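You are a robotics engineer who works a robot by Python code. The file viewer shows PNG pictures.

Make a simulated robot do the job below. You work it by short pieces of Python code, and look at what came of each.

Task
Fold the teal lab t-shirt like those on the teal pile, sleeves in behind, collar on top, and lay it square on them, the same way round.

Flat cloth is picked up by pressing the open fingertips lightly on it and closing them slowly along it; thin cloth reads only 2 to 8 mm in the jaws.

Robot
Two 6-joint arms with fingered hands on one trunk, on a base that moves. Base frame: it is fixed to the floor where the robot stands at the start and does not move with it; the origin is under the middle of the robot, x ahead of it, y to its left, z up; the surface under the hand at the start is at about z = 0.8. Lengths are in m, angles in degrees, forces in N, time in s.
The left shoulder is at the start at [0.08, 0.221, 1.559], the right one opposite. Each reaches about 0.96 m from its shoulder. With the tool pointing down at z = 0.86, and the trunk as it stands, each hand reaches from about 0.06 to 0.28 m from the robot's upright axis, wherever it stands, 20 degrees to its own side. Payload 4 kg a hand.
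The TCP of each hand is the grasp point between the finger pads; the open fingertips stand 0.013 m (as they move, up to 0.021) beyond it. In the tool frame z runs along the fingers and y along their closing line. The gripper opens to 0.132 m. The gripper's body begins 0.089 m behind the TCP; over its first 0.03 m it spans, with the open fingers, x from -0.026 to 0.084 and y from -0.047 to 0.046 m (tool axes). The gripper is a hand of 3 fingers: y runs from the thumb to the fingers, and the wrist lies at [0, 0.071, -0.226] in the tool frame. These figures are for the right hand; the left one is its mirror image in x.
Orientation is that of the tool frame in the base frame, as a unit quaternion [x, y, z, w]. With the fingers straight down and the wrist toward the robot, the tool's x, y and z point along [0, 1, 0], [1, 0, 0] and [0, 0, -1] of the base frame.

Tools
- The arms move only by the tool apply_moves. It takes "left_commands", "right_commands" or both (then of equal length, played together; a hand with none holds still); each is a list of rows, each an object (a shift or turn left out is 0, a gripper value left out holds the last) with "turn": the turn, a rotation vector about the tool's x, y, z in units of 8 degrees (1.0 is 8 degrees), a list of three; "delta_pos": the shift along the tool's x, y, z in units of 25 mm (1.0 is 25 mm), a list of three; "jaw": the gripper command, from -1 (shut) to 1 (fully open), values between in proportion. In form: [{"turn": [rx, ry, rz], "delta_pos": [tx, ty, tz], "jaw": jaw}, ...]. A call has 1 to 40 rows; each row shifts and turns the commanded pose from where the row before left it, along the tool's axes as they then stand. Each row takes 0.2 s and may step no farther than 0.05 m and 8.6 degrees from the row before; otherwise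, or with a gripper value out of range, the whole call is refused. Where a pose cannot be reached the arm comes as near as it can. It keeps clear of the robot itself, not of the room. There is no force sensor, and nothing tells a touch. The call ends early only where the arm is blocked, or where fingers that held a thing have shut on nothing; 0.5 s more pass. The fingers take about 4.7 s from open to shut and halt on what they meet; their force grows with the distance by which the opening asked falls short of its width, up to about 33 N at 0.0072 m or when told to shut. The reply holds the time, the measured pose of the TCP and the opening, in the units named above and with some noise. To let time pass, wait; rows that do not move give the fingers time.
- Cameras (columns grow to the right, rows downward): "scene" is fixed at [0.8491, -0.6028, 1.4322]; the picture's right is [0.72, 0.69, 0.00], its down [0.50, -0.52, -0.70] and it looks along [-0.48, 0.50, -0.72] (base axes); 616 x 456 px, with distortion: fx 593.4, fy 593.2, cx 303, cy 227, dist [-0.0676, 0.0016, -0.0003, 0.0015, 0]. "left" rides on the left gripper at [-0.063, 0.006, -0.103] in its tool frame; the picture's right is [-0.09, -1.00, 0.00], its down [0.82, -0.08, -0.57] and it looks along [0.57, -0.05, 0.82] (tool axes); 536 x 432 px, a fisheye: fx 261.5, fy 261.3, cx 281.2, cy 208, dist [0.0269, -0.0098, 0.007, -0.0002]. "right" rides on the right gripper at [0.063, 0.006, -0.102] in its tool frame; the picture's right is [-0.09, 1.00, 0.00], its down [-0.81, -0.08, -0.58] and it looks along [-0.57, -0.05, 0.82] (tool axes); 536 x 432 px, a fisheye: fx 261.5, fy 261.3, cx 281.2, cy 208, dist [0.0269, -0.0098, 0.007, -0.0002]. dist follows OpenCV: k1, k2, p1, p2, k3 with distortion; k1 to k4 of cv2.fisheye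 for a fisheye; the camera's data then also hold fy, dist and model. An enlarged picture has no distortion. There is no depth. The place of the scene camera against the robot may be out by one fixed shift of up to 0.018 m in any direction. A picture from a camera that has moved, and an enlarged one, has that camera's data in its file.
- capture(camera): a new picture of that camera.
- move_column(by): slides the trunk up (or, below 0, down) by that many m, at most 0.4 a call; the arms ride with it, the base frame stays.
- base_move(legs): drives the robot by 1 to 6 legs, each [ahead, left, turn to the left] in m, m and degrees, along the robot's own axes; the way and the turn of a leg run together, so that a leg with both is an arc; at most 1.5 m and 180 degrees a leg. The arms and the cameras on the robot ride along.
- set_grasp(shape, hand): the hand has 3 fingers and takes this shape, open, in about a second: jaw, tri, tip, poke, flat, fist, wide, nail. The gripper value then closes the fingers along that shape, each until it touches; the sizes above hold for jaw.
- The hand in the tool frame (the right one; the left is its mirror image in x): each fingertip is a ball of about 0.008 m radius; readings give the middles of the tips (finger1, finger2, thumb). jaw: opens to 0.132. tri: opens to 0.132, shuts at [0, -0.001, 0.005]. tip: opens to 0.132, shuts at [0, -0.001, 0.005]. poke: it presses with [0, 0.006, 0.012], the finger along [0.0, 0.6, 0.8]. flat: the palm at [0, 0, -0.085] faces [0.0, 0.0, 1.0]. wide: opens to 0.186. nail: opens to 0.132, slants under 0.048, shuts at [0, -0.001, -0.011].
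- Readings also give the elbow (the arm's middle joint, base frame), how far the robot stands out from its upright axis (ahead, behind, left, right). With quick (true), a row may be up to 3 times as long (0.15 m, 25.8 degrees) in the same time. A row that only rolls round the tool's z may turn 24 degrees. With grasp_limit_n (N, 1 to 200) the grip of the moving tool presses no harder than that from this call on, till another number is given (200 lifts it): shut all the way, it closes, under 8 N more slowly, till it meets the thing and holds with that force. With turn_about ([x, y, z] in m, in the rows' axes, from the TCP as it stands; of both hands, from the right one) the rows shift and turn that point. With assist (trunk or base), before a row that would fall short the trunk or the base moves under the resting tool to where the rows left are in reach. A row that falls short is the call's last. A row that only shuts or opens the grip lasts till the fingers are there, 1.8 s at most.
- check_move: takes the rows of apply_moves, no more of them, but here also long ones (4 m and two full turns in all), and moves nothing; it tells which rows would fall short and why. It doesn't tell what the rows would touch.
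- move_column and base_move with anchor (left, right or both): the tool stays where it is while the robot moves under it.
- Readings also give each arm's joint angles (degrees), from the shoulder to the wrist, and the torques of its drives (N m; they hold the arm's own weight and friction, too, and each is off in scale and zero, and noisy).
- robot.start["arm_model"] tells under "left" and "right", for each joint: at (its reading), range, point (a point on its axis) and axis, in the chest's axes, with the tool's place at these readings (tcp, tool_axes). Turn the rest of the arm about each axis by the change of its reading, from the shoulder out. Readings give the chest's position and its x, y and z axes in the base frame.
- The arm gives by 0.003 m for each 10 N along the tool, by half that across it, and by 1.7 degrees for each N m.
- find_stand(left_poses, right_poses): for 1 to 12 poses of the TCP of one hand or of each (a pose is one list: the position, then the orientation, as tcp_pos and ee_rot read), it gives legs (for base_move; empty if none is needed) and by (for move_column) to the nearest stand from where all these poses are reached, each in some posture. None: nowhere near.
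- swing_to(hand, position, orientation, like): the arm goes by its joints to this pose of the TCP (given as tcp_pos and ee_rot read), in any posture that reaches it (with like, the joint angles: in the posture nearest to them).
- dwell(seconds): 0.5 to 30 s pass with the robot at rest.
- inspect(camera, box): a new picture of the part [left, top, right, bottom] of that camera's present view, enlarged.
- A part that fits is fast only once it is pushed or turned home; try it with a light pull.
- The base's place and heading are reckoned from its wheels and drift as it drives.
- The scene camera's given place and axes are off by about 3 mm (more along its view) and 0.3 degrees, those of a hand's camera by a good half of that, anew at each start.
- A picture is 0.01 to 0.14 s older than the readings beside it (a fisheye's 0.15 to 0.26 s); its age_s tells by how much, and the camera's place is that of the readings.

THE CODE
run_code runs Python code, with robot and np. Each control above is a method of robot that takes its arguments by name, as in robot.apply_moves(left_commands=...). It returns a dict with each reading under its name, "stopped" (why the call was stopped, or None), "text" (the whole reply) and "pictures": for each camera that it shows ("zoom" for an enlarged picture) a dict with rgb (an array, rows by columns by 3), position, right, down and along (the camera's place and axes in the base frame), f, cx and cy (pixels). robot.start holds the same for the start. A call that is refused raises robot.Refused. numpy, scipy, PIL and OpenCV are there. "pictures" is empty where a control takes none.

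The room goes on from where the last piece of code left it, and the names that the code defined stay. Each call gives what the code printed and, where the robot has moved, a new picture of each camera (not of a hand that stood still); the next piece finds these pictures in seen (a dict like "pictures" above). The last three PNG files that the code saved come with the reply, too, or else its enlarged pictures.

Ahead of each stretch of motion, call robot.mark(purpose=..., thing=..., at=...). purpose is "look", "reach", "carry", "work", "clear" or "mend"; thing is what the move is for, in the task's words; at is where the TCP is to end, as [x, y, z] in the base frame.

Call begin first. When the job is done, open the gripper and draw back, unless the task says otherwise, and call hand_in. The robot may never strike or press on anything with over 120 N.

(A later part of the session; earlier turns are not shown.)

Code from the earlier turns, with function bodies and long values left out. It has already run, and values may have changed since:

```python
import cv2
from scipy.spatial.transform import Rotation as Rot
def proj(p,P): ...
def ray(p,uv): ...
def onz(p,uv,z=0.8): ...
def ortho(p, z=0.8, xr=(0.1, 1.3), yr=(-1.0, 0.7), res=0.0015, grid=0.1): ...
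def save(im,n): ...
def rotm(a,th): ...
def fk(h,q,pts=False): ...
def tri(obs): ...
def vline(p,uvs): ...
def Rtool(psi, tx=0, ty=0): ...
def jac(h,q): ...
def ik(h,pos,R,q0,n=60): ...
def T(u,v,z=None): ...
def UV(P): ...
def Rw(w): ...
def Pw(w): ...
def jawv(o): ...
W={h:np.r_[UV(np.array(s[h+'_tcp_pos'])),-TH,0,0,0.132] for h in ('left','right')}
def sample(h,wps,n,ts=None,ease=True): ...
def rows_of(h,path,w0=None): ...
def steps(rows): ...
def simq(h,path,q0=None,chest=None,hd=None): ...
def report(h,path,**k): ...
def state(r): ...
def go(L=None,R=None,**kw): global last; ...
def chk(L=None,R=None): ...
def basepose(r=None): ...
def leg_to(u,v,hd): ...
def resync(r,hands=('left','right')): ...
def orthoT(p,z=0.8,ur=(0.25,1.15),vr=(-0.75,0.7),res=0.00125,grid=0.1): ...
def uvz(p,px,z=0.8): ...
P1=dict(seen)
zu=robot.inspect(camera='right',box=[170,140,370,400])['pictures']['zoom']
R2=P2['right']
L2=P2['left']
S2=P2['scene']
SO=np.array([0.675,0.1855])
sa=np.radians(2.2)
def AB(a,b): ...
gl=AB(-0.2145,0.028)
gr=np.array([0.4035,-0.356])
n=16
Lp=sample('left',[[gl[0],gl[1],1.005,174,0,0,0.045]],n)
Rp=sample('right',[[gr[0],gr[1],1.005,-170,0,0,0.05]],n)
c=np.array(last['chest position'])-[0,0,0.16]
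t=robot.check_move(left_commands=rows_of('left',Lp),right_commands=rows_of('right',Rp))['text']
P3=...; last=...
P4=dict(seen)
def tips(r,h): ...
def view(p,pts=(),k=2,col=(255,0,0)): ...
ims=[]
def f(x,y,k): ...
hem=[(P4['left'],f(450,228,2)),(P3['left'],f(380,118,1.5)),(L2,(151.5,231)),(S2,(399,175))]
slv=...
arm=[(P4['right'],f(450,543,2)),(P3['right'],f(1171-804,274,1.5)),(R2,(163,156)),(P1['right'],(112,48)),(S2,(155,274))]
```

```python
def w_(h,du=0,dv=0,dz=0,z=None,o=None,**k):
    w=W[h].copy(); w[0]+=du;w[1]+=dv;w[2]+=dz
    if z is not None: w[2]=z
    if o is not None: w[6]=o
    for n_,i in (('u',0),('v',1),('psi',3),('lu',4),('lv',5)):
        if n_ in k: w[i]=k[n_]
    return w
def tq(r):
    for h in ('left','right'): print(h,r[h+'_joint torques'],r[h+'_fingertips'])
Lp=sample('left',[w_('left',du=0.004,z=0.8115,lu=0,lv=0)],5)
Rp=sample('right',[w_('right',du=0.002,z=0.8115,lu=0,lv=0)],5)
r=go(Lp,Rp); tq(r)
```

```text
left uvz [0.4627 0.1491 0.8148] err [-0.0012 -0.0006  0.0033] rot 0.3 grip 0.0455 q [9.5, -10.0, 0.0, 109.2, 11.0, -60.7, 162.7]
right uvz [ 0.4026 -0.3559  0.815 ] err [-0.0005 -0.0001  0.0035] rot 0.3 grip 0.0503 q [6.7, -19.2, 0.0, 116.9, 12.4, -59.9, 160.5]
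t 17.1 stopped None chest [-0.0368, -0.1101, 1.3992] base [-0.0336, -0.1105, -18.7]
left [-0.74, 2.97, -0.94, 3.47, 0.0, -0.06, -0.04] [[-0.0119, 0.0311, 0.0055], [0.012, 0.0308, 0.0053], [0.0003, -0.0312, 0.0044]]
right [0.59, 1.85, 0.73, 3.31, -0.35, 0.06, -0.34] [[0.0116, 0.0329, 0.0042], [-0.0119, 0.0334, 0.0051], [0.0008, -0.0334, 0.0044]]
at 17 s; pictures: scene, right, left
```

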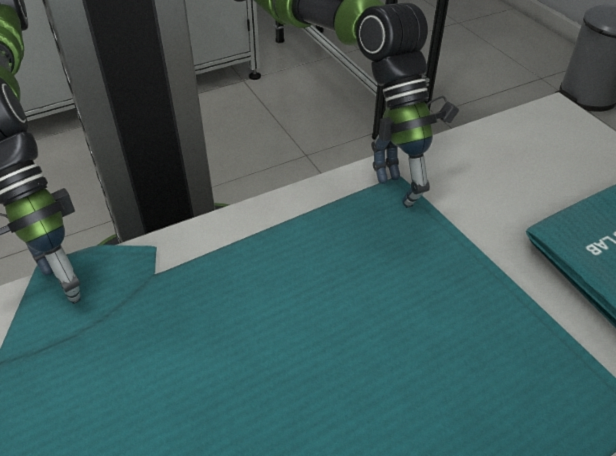

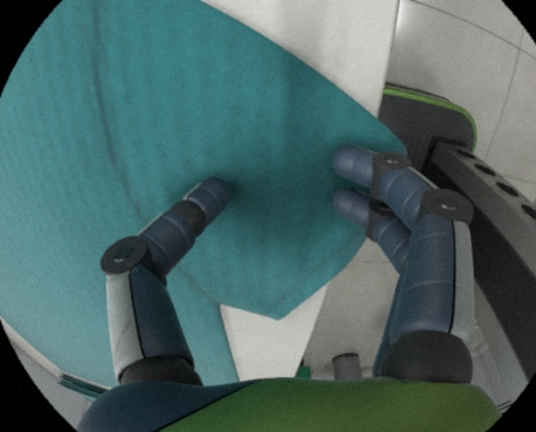

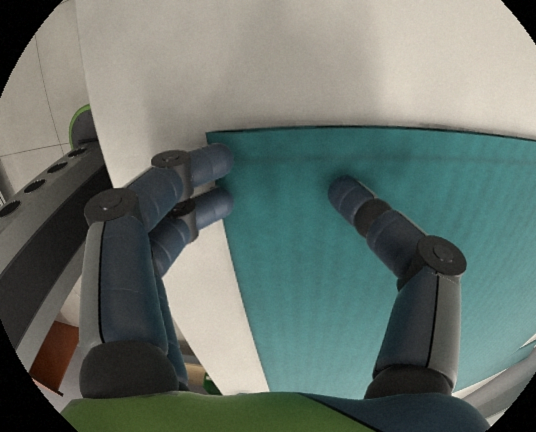

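```python
def pinch_path(h,keep=1.0,n=7,of=0.005,dz=0.0):
    # keep=+1: thumb stays still; -1: fingers stay still; 0: symmetric
    w0=W[h].copy(); o0=w0[6]; y=UV(Rw(w0)[:,1]); y[2]=0; y/=np.linalg.norm(y)
    os_=list(np.linspace(o0,0.015,n+1)[1:])+[0.010,of,of,of]; out=[]
    for i,o in enumerate(os_):
        w=w0.copy(); w[:3]-=keep*y*(o0-o)/2; w[6]=o if i<n else 0.0; w[2]+=dz*min(1,(i+1)/n); out.append(w)
    return np.array(out)
Lp=pinch_path('left');Rp=pinch_path('right')
r=go(Lp,Rp); tq(r)
```

```text
left uvz [0.4826 0.1471 0.8121] err [-0.0012 -0.0006  0.0006] rot 0.2 grip 0.0111 q [8.7, -7.1, 0.0, 106.1, 10.5, -60.5, 163.5]
right uvz [ 0.4244 -0.3522  0.8118] err [-0.0009 -0.0003  0.0003] rot 0.4 grip 0.0122 q [5.4, -16.0, 0.0, 114.0, 11.4, -60.0, 162.1]
t 19.9 stopped None chest [-0.0354, -0.1104, 1.3989] base [-0.0335, -0.1105, -18.7]
left [-0.54, 4.91, -0.71, 4.48, 0.09, 0.26, 0.09] [[-0.0122, 0.0062, 0.0012], [0.0117, 0.0067, 0.0022], [-0.0003, -0.0039, -0.0013]]
right [0.59, 6.59, 0.73, 6.25, 0.03, 0.62, -0.31] [[0.0123, 0.0075, 0.0024], [-0.0116, 0.0078, 0.0018], [-0.0003, -0.005, -0.0008]]
at 20 s; pictures: scene, right, left
```

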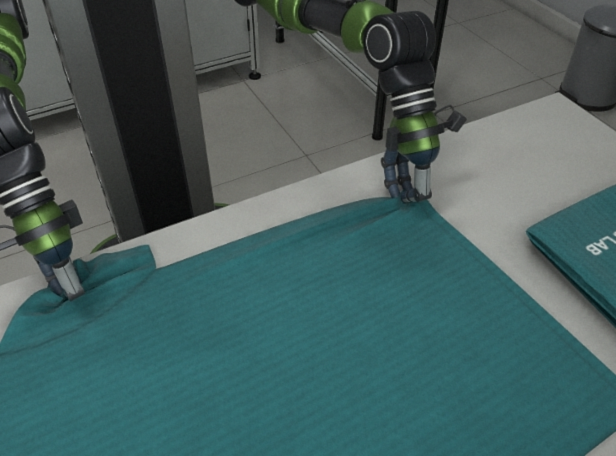

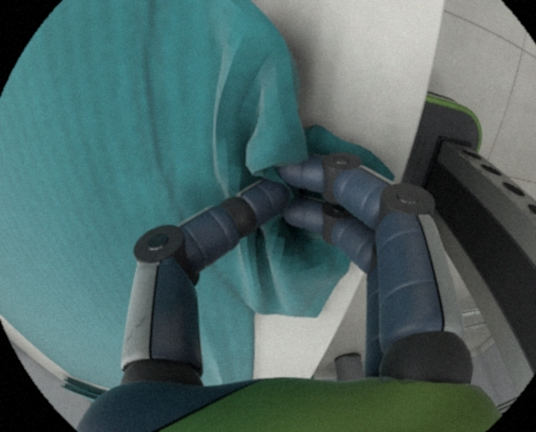

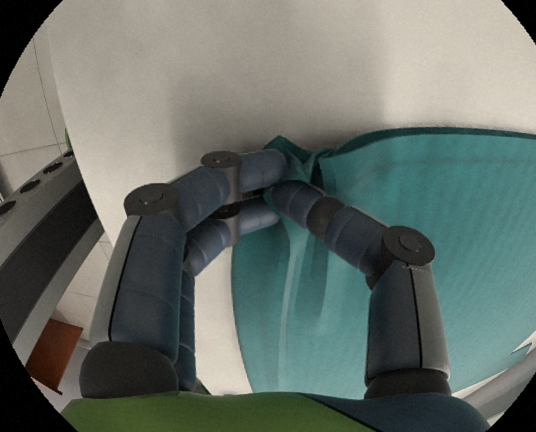

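```python
a=robot.inspect(camera='left',box=[200,110,370,280])['pictures']['zoom']
b=robot.inspect(camera='right',box=[200,110,370,280])['pictures']['zoom']
c=robot.inspect(camera='scene',box=[340,160,460,240])['pictures']['zoom']
d=robot.inspect(camera='scene',box=[0,230,170,350])['pictures']['zoom']
save(np.hstack([a['rgb'],b['rgb']]),'a.png'); save(np.hstack([c['rgb'],d['rgb']]),'b.png')
```

```text
at 20 s; pictures: a.png, b.png
```

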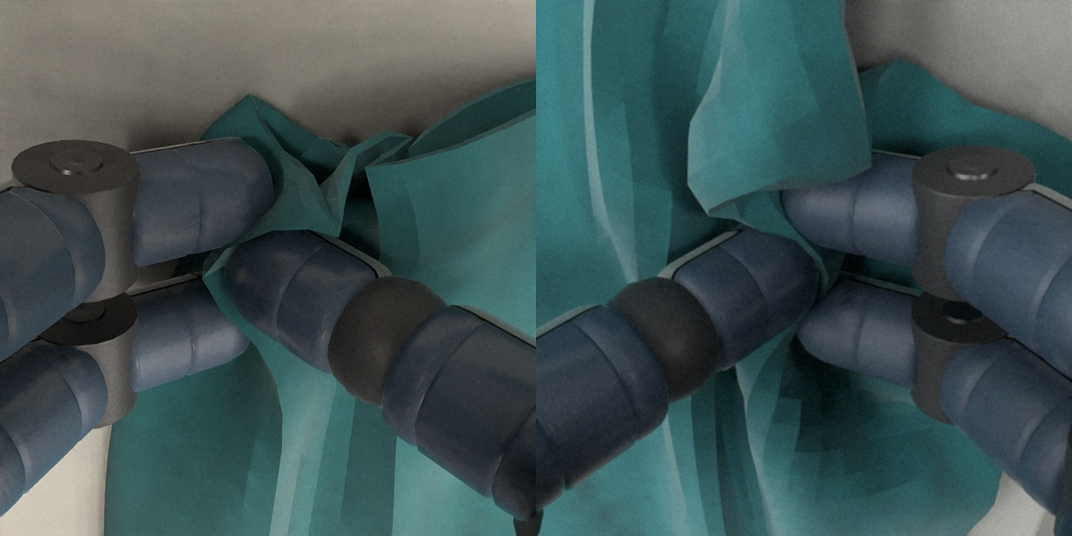

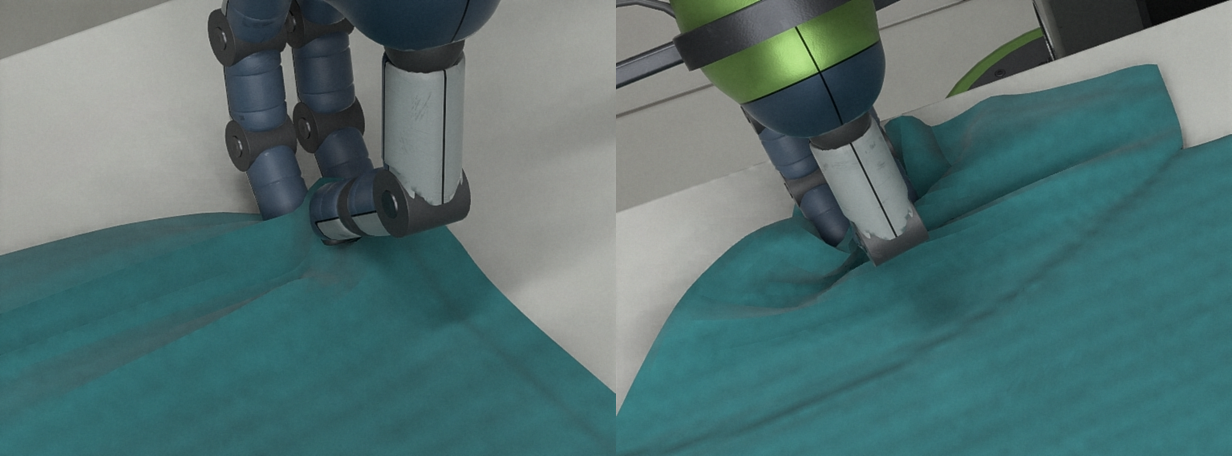

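```python
def toAB(uv):
    d=np.asarray(uv)[...,:2]-SO; return np.stack([d@np.array([np.cos(sa),np.sin(sa)]),d@np.array([np.sin(sa),-np.cos(sa)])],-1)
G={h:toAB(W[h]) for h in W}; print(G)
def arc(h,af,ae,t0,t1,n,k=0.85,z0=0.8115,z1=0.822,ease=(True,True)):
    a0,b=G[h]; out=[]
    s_=np.arange(1,n+1)/n
    if ease==(True,True): s_=0.5*s_+0.5*(0.5-0.5*np.cos(np.pi*s_))
    for t in t0+(t1-t0)*s_:
        c=(a0+ae)/2; a=c+(a0-c)*np.cos(t); z=z0+(z1-z0)*t/np.pi+k*abs(a0-af)*np.sin(t)
        w=W[h].copy(); w[:2]=AB(a,b); w[2]=z; out.append(w)
    return np.array(out)
AE={'left':-0.085,'right':-0.012}
Lp=arc('left',-0.1375,AE['left'],0,np.pi/2,9);Rp=arc('right',-0.1375,AE['right'],0,np.pi/2,9)
print(Lp[:,:3].round(3),Rp[:,:3].round(3))
robot.mark(purpose='work',thing='teal lab t-shirt: fold the near side and sleeve in',at=T(*AB(AE['right'],G['right'][1]),0.822).tolist())
r=go(Lp,Rp); tq(r)
```

```text
{'left': array([-0.19256938,  0.03043548]), 'right': array([-0.2701587 ,  0.52742239])}
[[0.484 0.148 0.817]
 [0.486 0.148 0.825]
 [0.489 0.148 0.834]
 [0.495 0.148 0.843]
 [0.504 0.148 0.851]
 [0.514 0.149 0.857]
 [0.523 0.149 0.861]
 [0.532 0.15  0.863]
 [0.537 0.15  0.864]] [[ 0.426 -0.352  0.824]
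 [ 0.43  -0.352  0.842]
 [ 0.439 -0.351  0.863]
 [ 0.453 -0.351  0.884]
 [ 0.474 -0.35   0.903]
 [ 0.497 -0.349  0.916]
 [ 0.52  -0.348  0.925]
 [ 0.54  -0.347  0.928]
 [ 0.554 -0.347  0.93 ]]
left uvz [0.5364 0.1494 0.8625] err [-0.0011 -0.0003 -0.0011] rot 0.4 grip 0.0089 q [7.9, 1.7, 0.0, 105.5, 9.2, -68.4, 166.0]
right uvz [ 0.5539 -0.3471  0.9279] err [-0.0004 -0.0001 -0.0016] rot 0.5 grip 0.0115 q [2.9, 7.0, 0.0, 110.5, 8.5, -78.7, 168.1]
t 22.3 stopped None chest [-0.0331, -0.1111, 1.3988] base [-0.0335, -0.1105, -18.7]
left [-0.69, 7.24, -1.54, 5.24, 0.19, 0.38, 0.0] [[-0.0122, 0.0062, 0.0012], [0.0113, 0.0064, 0.0023], [-0.0003, -0.0039, -0.0013]]
right [0.06, 18.43, 0.75, 6.42, -0.1, 0.77, -0.28] [[0.0121, 0.0074, 0.0024], [-0.0116, 0.0078, 0.0018], [-0.0003, -0.005, -0.0008]]
at 22 s; pictures: scene, right, left
```

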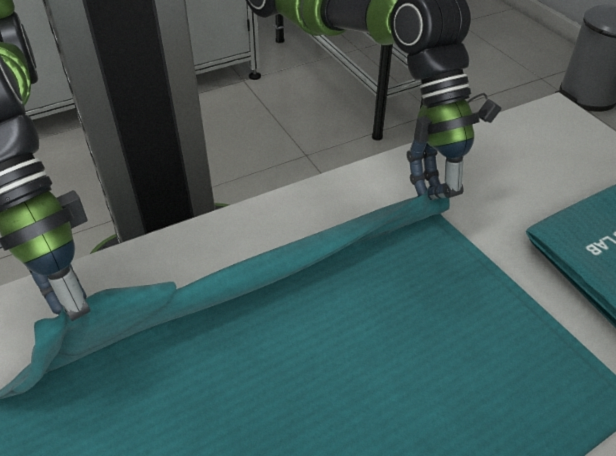

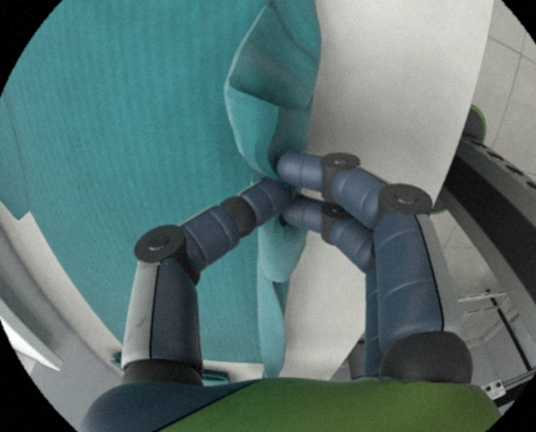

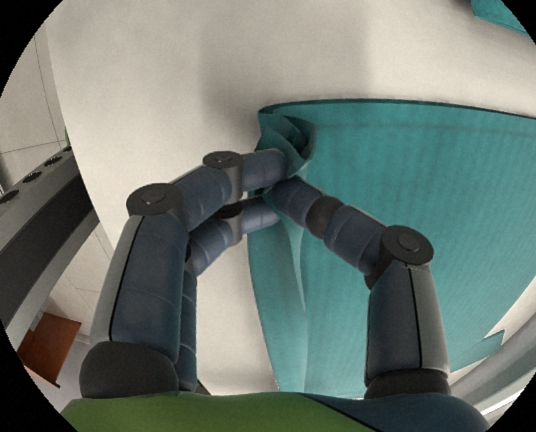

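```python
Lp=arc('left',-0.1375,AE['left'],np.pi/2,np.pi,9,z1=0.828);Rp=arc('right',-0.1375,AE['right'],np.pi/2,np.pi,9,z1=0.828)
r=go(Lp,Rp)
P5={c:robot.capture(camera=c)['pictures'][c] for c in ('left','right','scene')}
def ortho3(P,z=0.805,ur=(0.35,1.1),vr=(-0.6,0.3),res=0.00125,cams=('scene','left','right')):
    for c in cams: save(orthoT(P[c],z,ur,vr,res,0.05),f'o_{c}.png')
ortho3(P5)
```

```text
left uvz [0.5898 0.1514 0.8267] err [-0.0015 -0.0005 -0.0013] rot 0.4 grip 0.0089 q [7.2, 9.0, 0.0, 90.6, 9.4, -60.8, 165.3]
right uvz [ 0.6827 -0.3425  0.8262] err [-0.0006 -0.0005 -0.0018] rot 0.5 grip 0.0115 q [1.7, 24.3, 0.0, 69.0, 9.3, -54.5, 165.3]
t 25.3 stopped None chest [-0.0325, -0.1113, 1.3989] base [-0.0335, -0.1105, -18.7]
at 26 s; pictures: scene, right, left, o_scene.png, o_left.png, o_right.png
```

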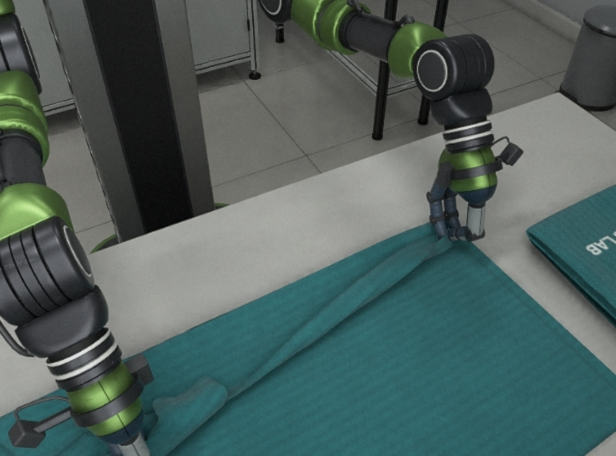

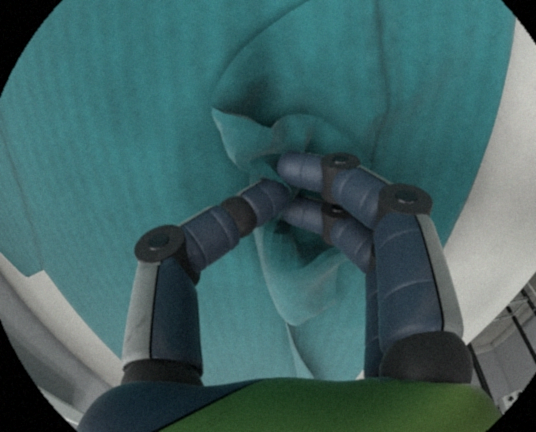

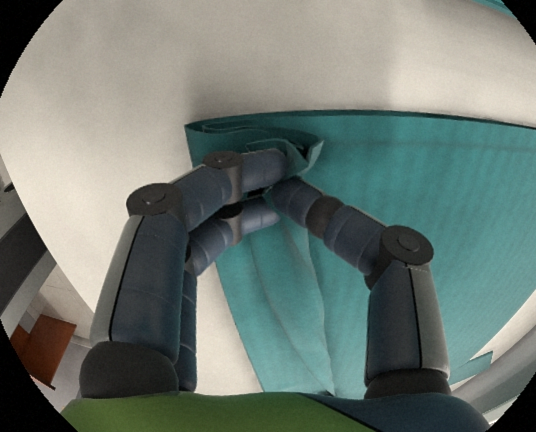

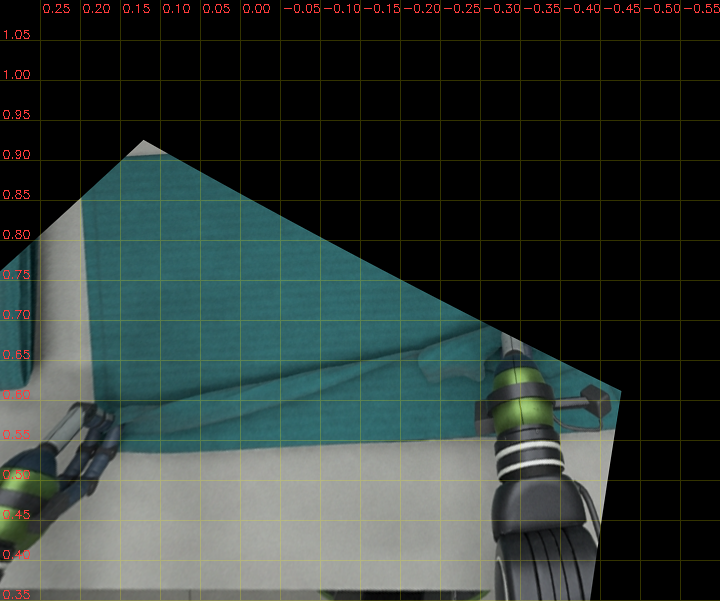

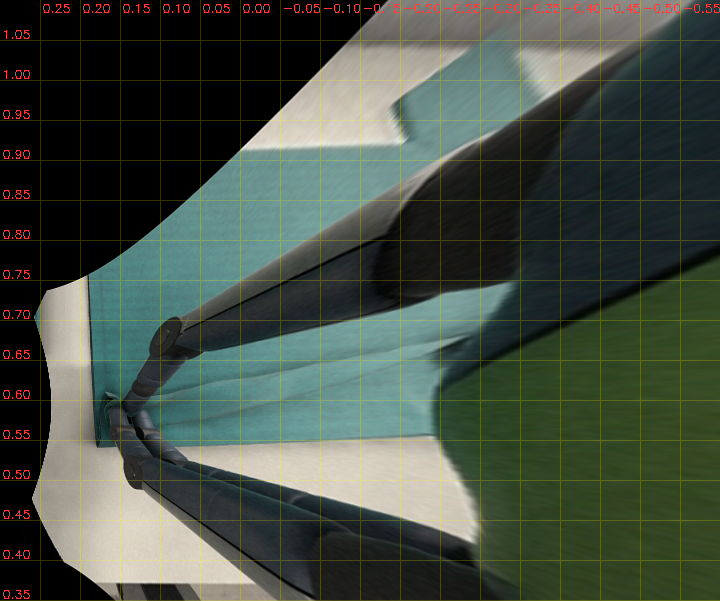

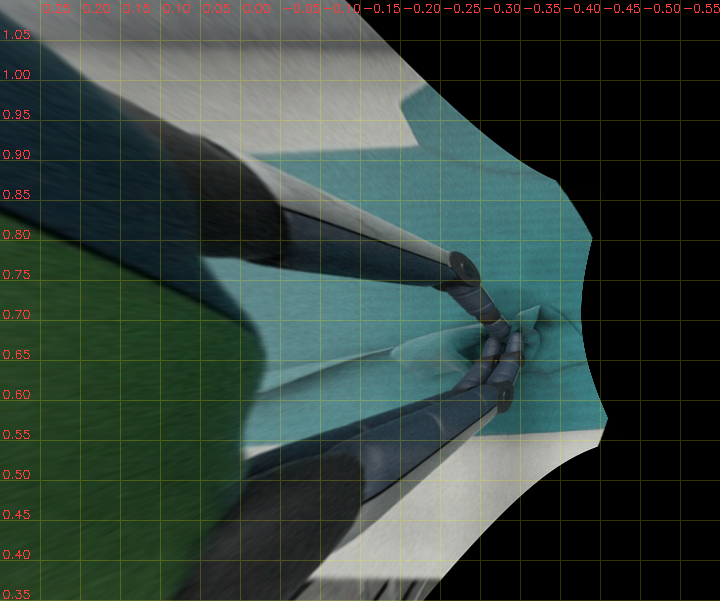

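```python
def teal(im):
    im=cv2.GaussianBlur(im,(3,3),0).astype(float); return (im[...,1]-im[...,0])/(im[...,1]+im[...,0]+10)
def scan(p,z,v=None,u=None,rng=(0.45,1.0),thr=0.13):
    t=np.arange(rng[0],rng[1],0.0005)
    U,V=(t,np.full_like(t,v)) if v is not None else (np.full_like(t,u),t)
    xy=T(U,V); px=proj(p,np.c_[xy[0],xy[1],np.full_like(t,z)]).astype(np.float32)
    ok=(px[:,0]>1)&(px[:,1]>1)&(px[:,0]<p['rgb'].shape[1]-2)&(px[:,1]<p['rgb'].shape[0]-2)
    m=cv2.remap(teal(p['rgb']).astype(np.float32),px[None,:,0],px[None,:,1],cv2.INTER_LINEAR)[0]>thr
    i=np.where((m[1:]!=m[:-1])&ok[1:]&ok[:-1])[0]
    return [(('+' if m[j+1] else '-')+f'{t[j]:.4f}') for j in i]
for v in (0.14,0.12,0.10,0.0,-0.1,-0.2,-0.27,-0.42):
    print(v,'scene now',scan(P5['scene'],0.803,v=v),'before',scan(S2,0.803,v=v,rng=(0.4,1.0)),'L',scan(P5['left'],0.802,v=v,rng=(0.5,1.0)),'R',scan(P5['right'],0.802,v=v,rng=(0.5,1.0)),'L2 before',scan(L2,0.802,v=v,rng=(0.4,1.0)))
for u in (0.6,0.7,0.8): print('hem',u,scan(P5['scene'],0.803,u=u,rng=(0.1,0.24)),scan(S2,0.803,u=u,rng=(0.1,0.24)))
print('far armpit',UV(tri([(P5['right'],(44,270)),(P5['left'],(470,368))])[0]),uvz(P5['right'],[(44,270),(28,276)],0.801))
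a=robot.inspect(camera='right',box=[0,200,120,320])['pictures']['zoom']
b=robot.inspect(camera='scene',box=[536,396,616,456])['pictures']['zoom']
```

```text
0.14 scene now ['+0.5345', '-0.9045'] before ['+0.4255'] L ['+0.5815', '-0.5820', '+0.5850', '-0.5875', '+0.6090'] R ['-0.9450'] L2 before ['+0.4295', '-0.9230']
0.12 scene now ['+0.5335', '-0.9055'] before ['+0.4265'] L ['+0.5455', '-0.5465', '+0.5880', '-0.5935', '+0.6450'] R ['-0.9270'] L2 before ['+0.4305', '-0.9235']
0.1 scene now ['+0.5330', '-0.9070'] before ['+0.4275'] L ['+0.5625', '-0.6170', '+0.6905'] R ['-0.8985'] L2 before ['+0.4310', '-0.9245']
0.0 scene now ['+0.5375'] before ['+0.4320'] L ['+0.5020', '-0.5040', '+0.5440', '-0.6815', '+0.7515'] R ['-0.5210', '+0.5395', '-0.7790', '+0.7950', '-0.7975'] L2 before ['+0.4350', '-0.9275']
-0.1 scene now ['+0.5430'] before ['+0.4360'] L ['+0.5500', '-0.6435', '+0.6460', '-0.6910', '+0.7680', '-0.7685', '+0.8155', '-0.9135'] R ['+0.5325', '-0.8030', '+0.8660', '-0.9130'] L2 before ['+0.4395', '-0.9310']
-0.2 scene now ['+0.5470'] before ['+0.4405'] L ['+0.5560', '-0.6610', '+0.6650', '-0.7120', '+0.8915', '-0.9065'] R ['+0.5420', '-0.5595', '+0.5615', '-0.7900', '+0.8160', '-0.9185', '+0.9655', '-0.9785'] L2 before ['+0.4435', '-0.9335']
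-0.27 scene now ['+0.5515'] before [] L ['+0.5450', '-0.6700', '+0.6815', '-0.6945', '+0.7000', '-0.7010', '+0.7025', '-0.7160', '+0.7200', '-0.7205', '+0.7245', '-0.7275', '+0.7305', '-0.7315', '+0.9935'] R ['+0.5685', '-0.6040', '+0.6200', '-0.7225', '+0.7865'] L2 before []
-0.42 scene now ['+0.5650', '-0.5890', '+0.6020'] before ['+0.4075'] L ['-0.7495', '+0.7540', '-0.7765', '+0.7790', '-0.7815', '+0.7945', '-0.8040', '+0.8095', '-0.8190', '+0.8270', '-0.8490', '+0.8530', '-0.8805', '+0.8875', '-0.8880', '+0.9065', '-0.9070'] R ['+0.5595', '-0.8465'] L2 before ['+0.4360', '-0.9260']
hem 0.6 ['-0.1835'] ['-0.1840']
hem 0.7 ['-0.1900'] ['-0.1895']
hem 0.8 ['-0.1965'] ['-0.1940']
far armpit [ 0.92445265 -0.21939613  0.81097679] [[ 0.9265 -0.2159]
 [ 0.9735 -0.194 ]]
at 26 s; pictures: 048_zoom.png, 049_zoom.png
```

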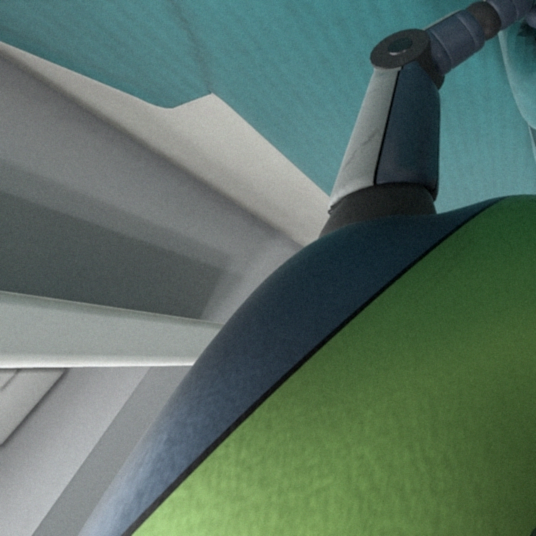

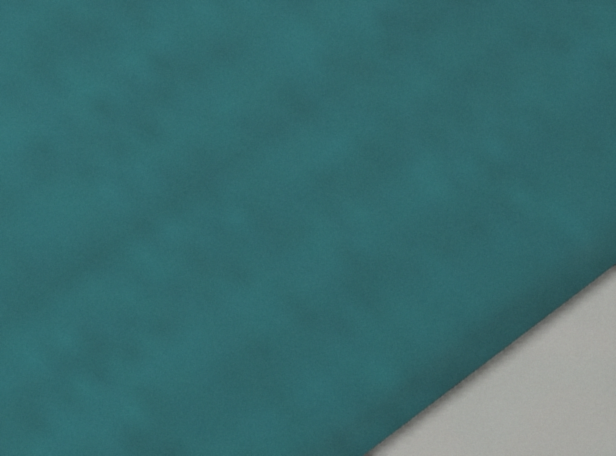

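```python
def rel_path(h,keep=-1,o=0.04,n=7):
    w0=W[h].copy(); y=UV(Rw(w0)[:,1]); y[2]=0; y/=np.linalg.norm(y); out=[]
    for i in range(1,n+1):
        w=w0.copy(); oo=0.008+(o-0.008)*i/n; w[:3]+=keep*y*(oo-0.008)/2; w[6]=max(oo,0.016); out.append(w)
    return np.array(out)
def then(h,first,wps,n,**k):
    w0=W[h]; W[h]=first[-1].copy()
    try: rest=sample(h,wps,n,**k)
    finally: W[h]=w0
    return np.r_[first,rest]
PP={}
for h in ('left','right'):
    a=rel_path(h); e=a[-1].copy(); e1=e+[0.03,0,0.002,0,0,0,0]; e2=e+[0.055,0,0.04,0,0,0,0]; e3=e+[0.06 if h=='left' else 0.04,0,0.17,0,0,0,0]
    if h=='right': e2[0]-=0.01
    PP[h]=then(h,a,[e1,e2,e3],11)
chk(PP['left'],PP['right'])
robot.mark(purpose='clear',thing='teal lab t-shirt: near flap',at=Pw(PP['right'][-1]).tolist())
t=robot.check_move(left_commands=rows_of('left',PP['left']),right_commands=rows_of('right',PP['right']))['text']
if t.startswith('every'): r=go(PP['left'],PP['right'])
```

```text
L (np.float64(0.0275), np.float64(0.0))
left bad rows [] min [  6.  10.  79.   7. -81. 165.] max [  7.  27.  93.   9. -58. 170.] maxstep 3.6
R (np.float64(0.0275), np.float64(0.0))
right bad rows [] min [  1.  25.  52.   8. -73. 165.] max [  2.  38.  75.  10. -48. 169.] maxstep 5.2
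every row is in reach
left fingertips at the last pose, as now bent (base frame): [[0.679, -0.056, 0.994], [0.67, -0.078, 0.994], [0.684, -0.071, 0.997]]
right fingertips at the last pose, as now bent (base frame): [[0.585, -0.567, 0.994], [0.589, -0.544, 0.994], [0.599, -0.557, 0.997]]
left uvz [0.6668 0.1499 0.9957] err [-0.0004 -0.0003 -0.0023] rot 0.4 grip 0.0389 q [6.0, 26.6, 0.0, 94.4, 7.5, -81.7, 169.8]
right uvz [ 0.7395 -0.3394  0.9954] err [ 0.0005 -0.0002 -0.0026] rot 0.4 grip 0.0389 q [1.2, 37.4, 0.0, 75.7, 7.5, -74.1, 169.1]
t 30.6 stopped None chest [-0.0314, -0.1116, 1.3988] base [-0.0335, -0.1105, -18.7]
at 31 s; pictures: scene, right, left
```

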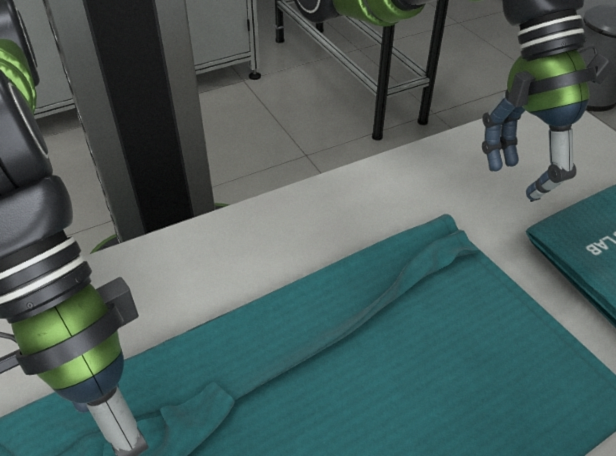

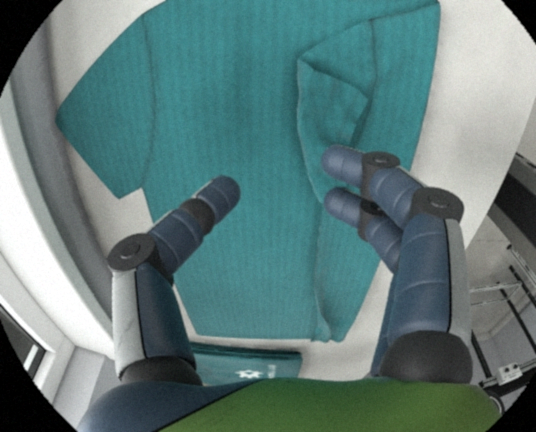

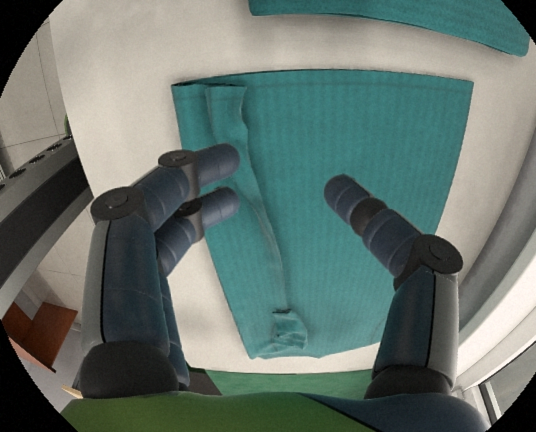

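```python
P6=dict(seen)
a=robot.inspect(camera='left',box=[160,50,330,200])['pictures']['zoom']
b=robot.inspect(camera='right',box=[250,0,450,220])['pictures']['zoom']
c=robot.inspect(camera='scene',box=[330,195,500,320])['pictures']['zoom']
d=robot.inspect(camera='scene',box=[120,290,380,456])['pictures']['zoom']
save(np.hstack([a['rgb'],b['rgb']]),'a.png'); save(np.hstack([c['rgb'],d['rgb']]),'b.png')
save(np.hstack([orthoT(P6['left'],0.803,(0.45,1.12),(-0.2,0.25),0.001,0.05),orthoT(P6['right'],0.803,(0.45,1.12),(-0.6,-0.1),0.001,0.05)]),'c.png')
```

```text
at 31 s; pictures: a.png, b.png, c.png
```

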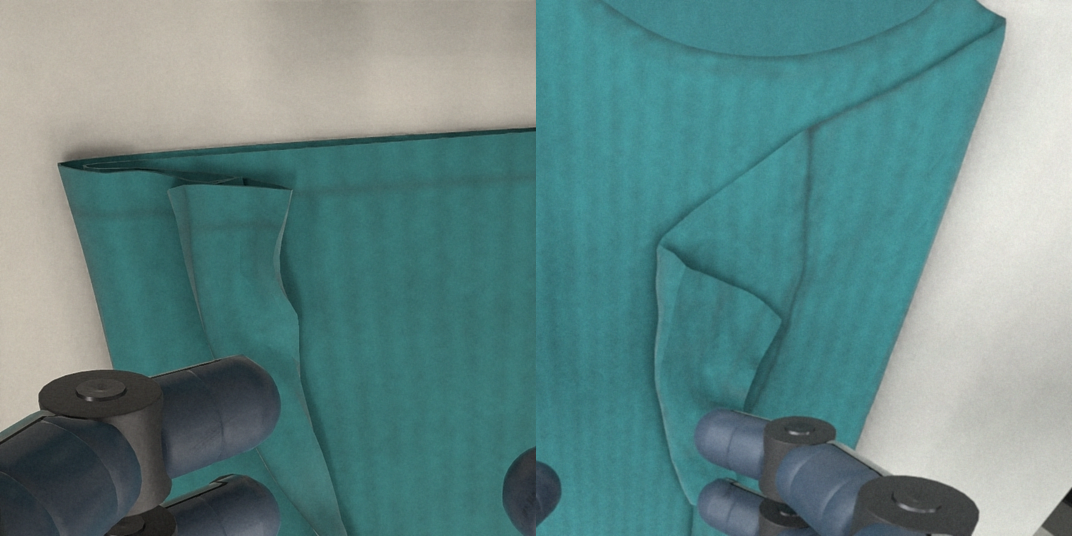

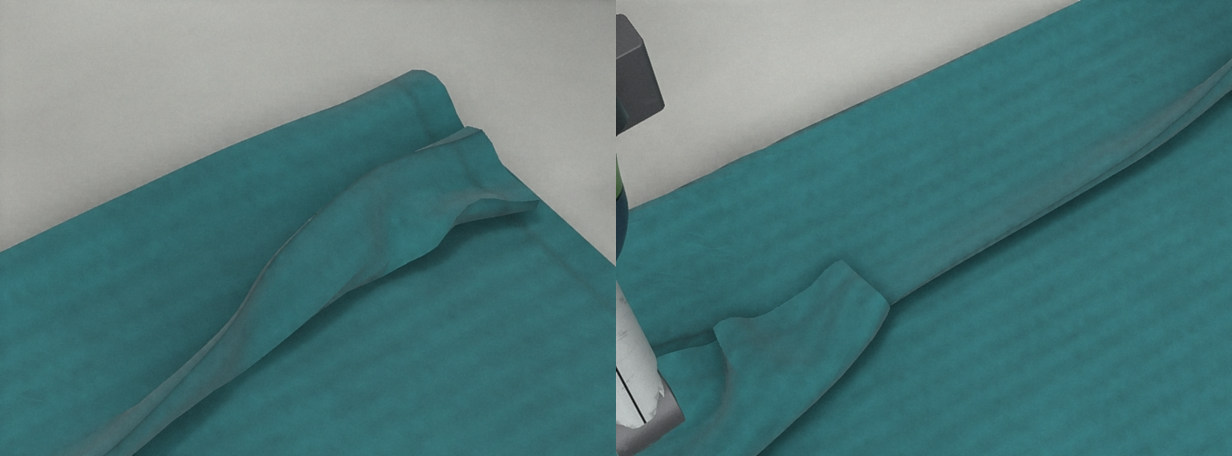

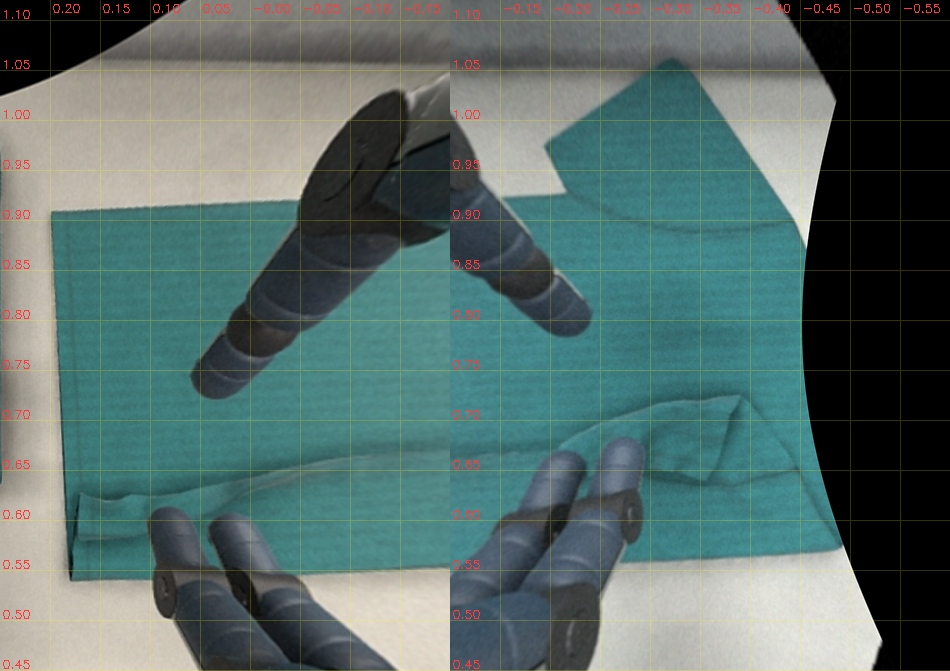

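```python
g=lambda x,y:f(x-804,y,1.5)
for nm,a_,b_ in (('yel near',f(380,347,1.5),g(1241,445)),('yel far',f(352,425,1.5),g(1237,485)),('blue near',f(332,455,1.5),g(1241,445))):
    X,e=tri([(zu,a_),(P3['right'],b_)]); print(nm,UV(X).round(3),np.round(e,4))
for h,px in (('left',(2,230)),('left',(40,215)),('right',(534,190)),('right',(534,260))):
    p=P6[h]; d=UV(ray(p,[px])[0]); o=UV(p['position']); t=(-0.04-o[0])/d[0]; print(h,px,(o+t*d).round(2))
a=robot.inspect(camera='right',box=[0,0,160,400])['pictures']['zoom']
b=robot.inspect(camera='left',box=[400,60,536,400])['pictures']['zoom']
c=robot.inspect(camera='left',box=[0,100,130,330])['pictures']['zoom']
save(np.hstack([a['rgb'],b['rgb'],c['rgb']]),'a.png')
save(view(L2),'b.png'); save(view(P6['right']),'c.png'); Za,Zb,Zc=a,b,c
```

```text
yel near [ 0.33  -0.018  0.769] [0.0484 0.0484]
yel far [0.33  0.047 0.789] [0.0505 0.0505]
blue near [0.328 0.2   0.667] [0.0015 0.0015]
left (2, 230) [-0.04 -0.06  0.8 ]
left (40, 215) [-0.04 -0.11  0.66]
right (534, 190) [-0.04 -0.19  0.62]
right (534, 260) [-0.04 -0.03  0.76]
at 31 s; pictures: a.png, b.png, c.png
```

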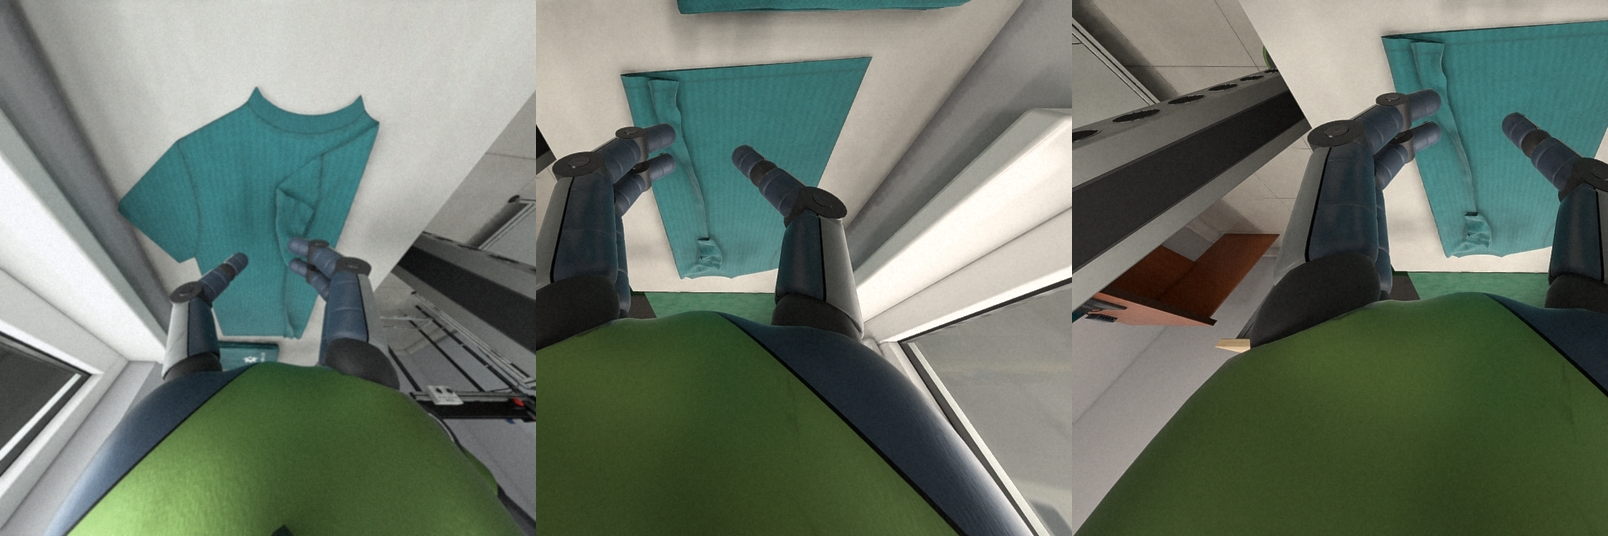

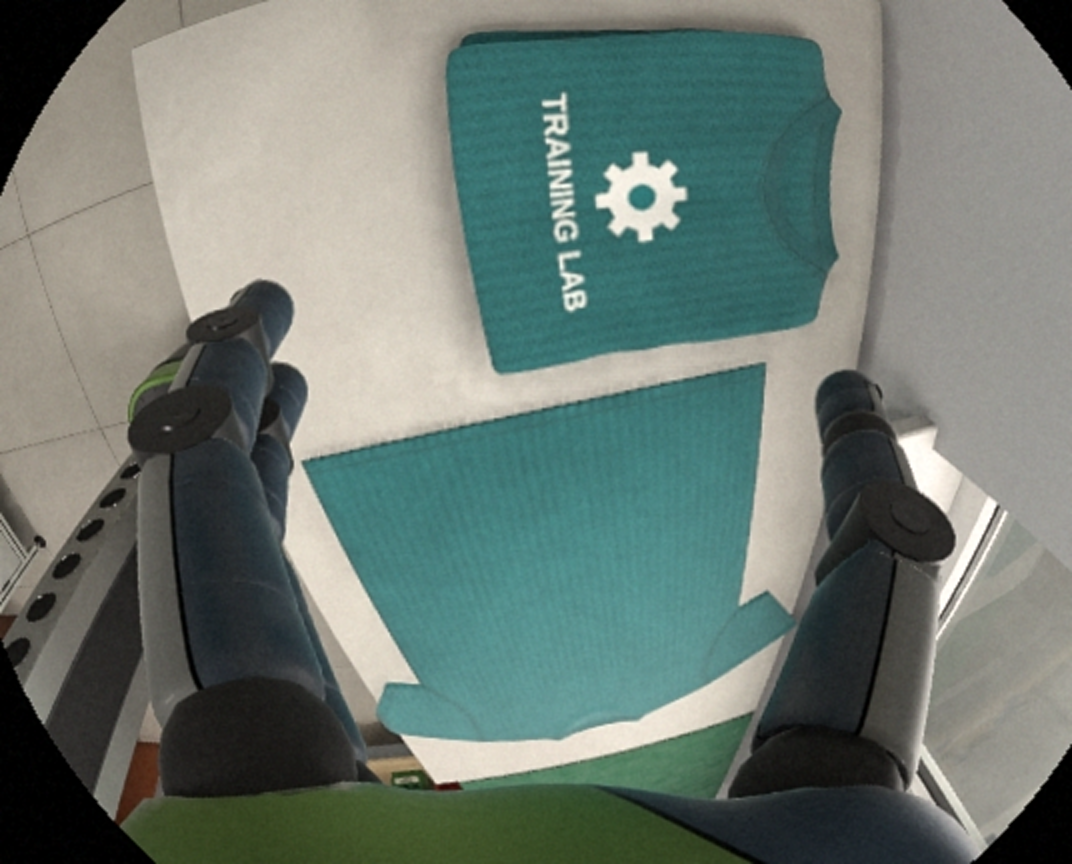

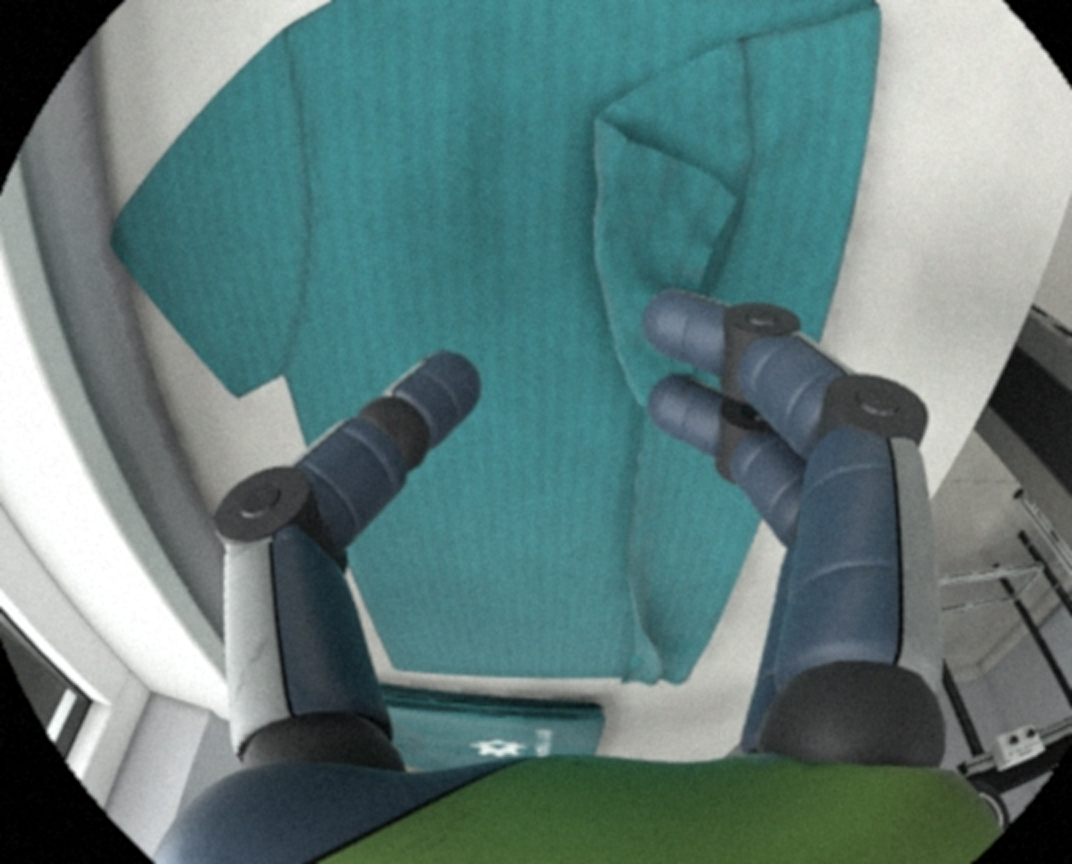

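```python
def ang(p,pxs):
    D=UV(ray(p,pxs)); o=UV(p['position']); return (round(o[0],3),round(o[2],3)),np.degrees(np.arctan2(D[:,2],D[:,0])).round(1)
print('R6 top',ang(Za,[(0,140),(80,243),(160,345)]),'bottom',ang(Za,[(0,105),(90,232),(165,335)]))
print('L6 top',ang(Zb,[(494,111),(330,285)]),'bottom',ang(Zb,[(460,125),(325,268)]))
p=P5['right']; save(view(p),'a.png'); save(view(P4['right']),'b.png');save(view(P1['left']),'c.png')
```

```text
R6 top ((np.float64(0.746), np.float64(1.098)), array([-33.6, -32.9, -31.4])) bottom ((np.float64(0.746), np.float64(1.098)), array([-36.2, -35.7, -35.1]))
L6 top ((np.float64(0.669), np.float64(1.098)), array([-28.3, -24.8])) bottom ((np.float64(0.669), np.float64(1.098)), array([-29.8, -28.4]))
at 31 s; pictures: a.png, b.png, c.png
```

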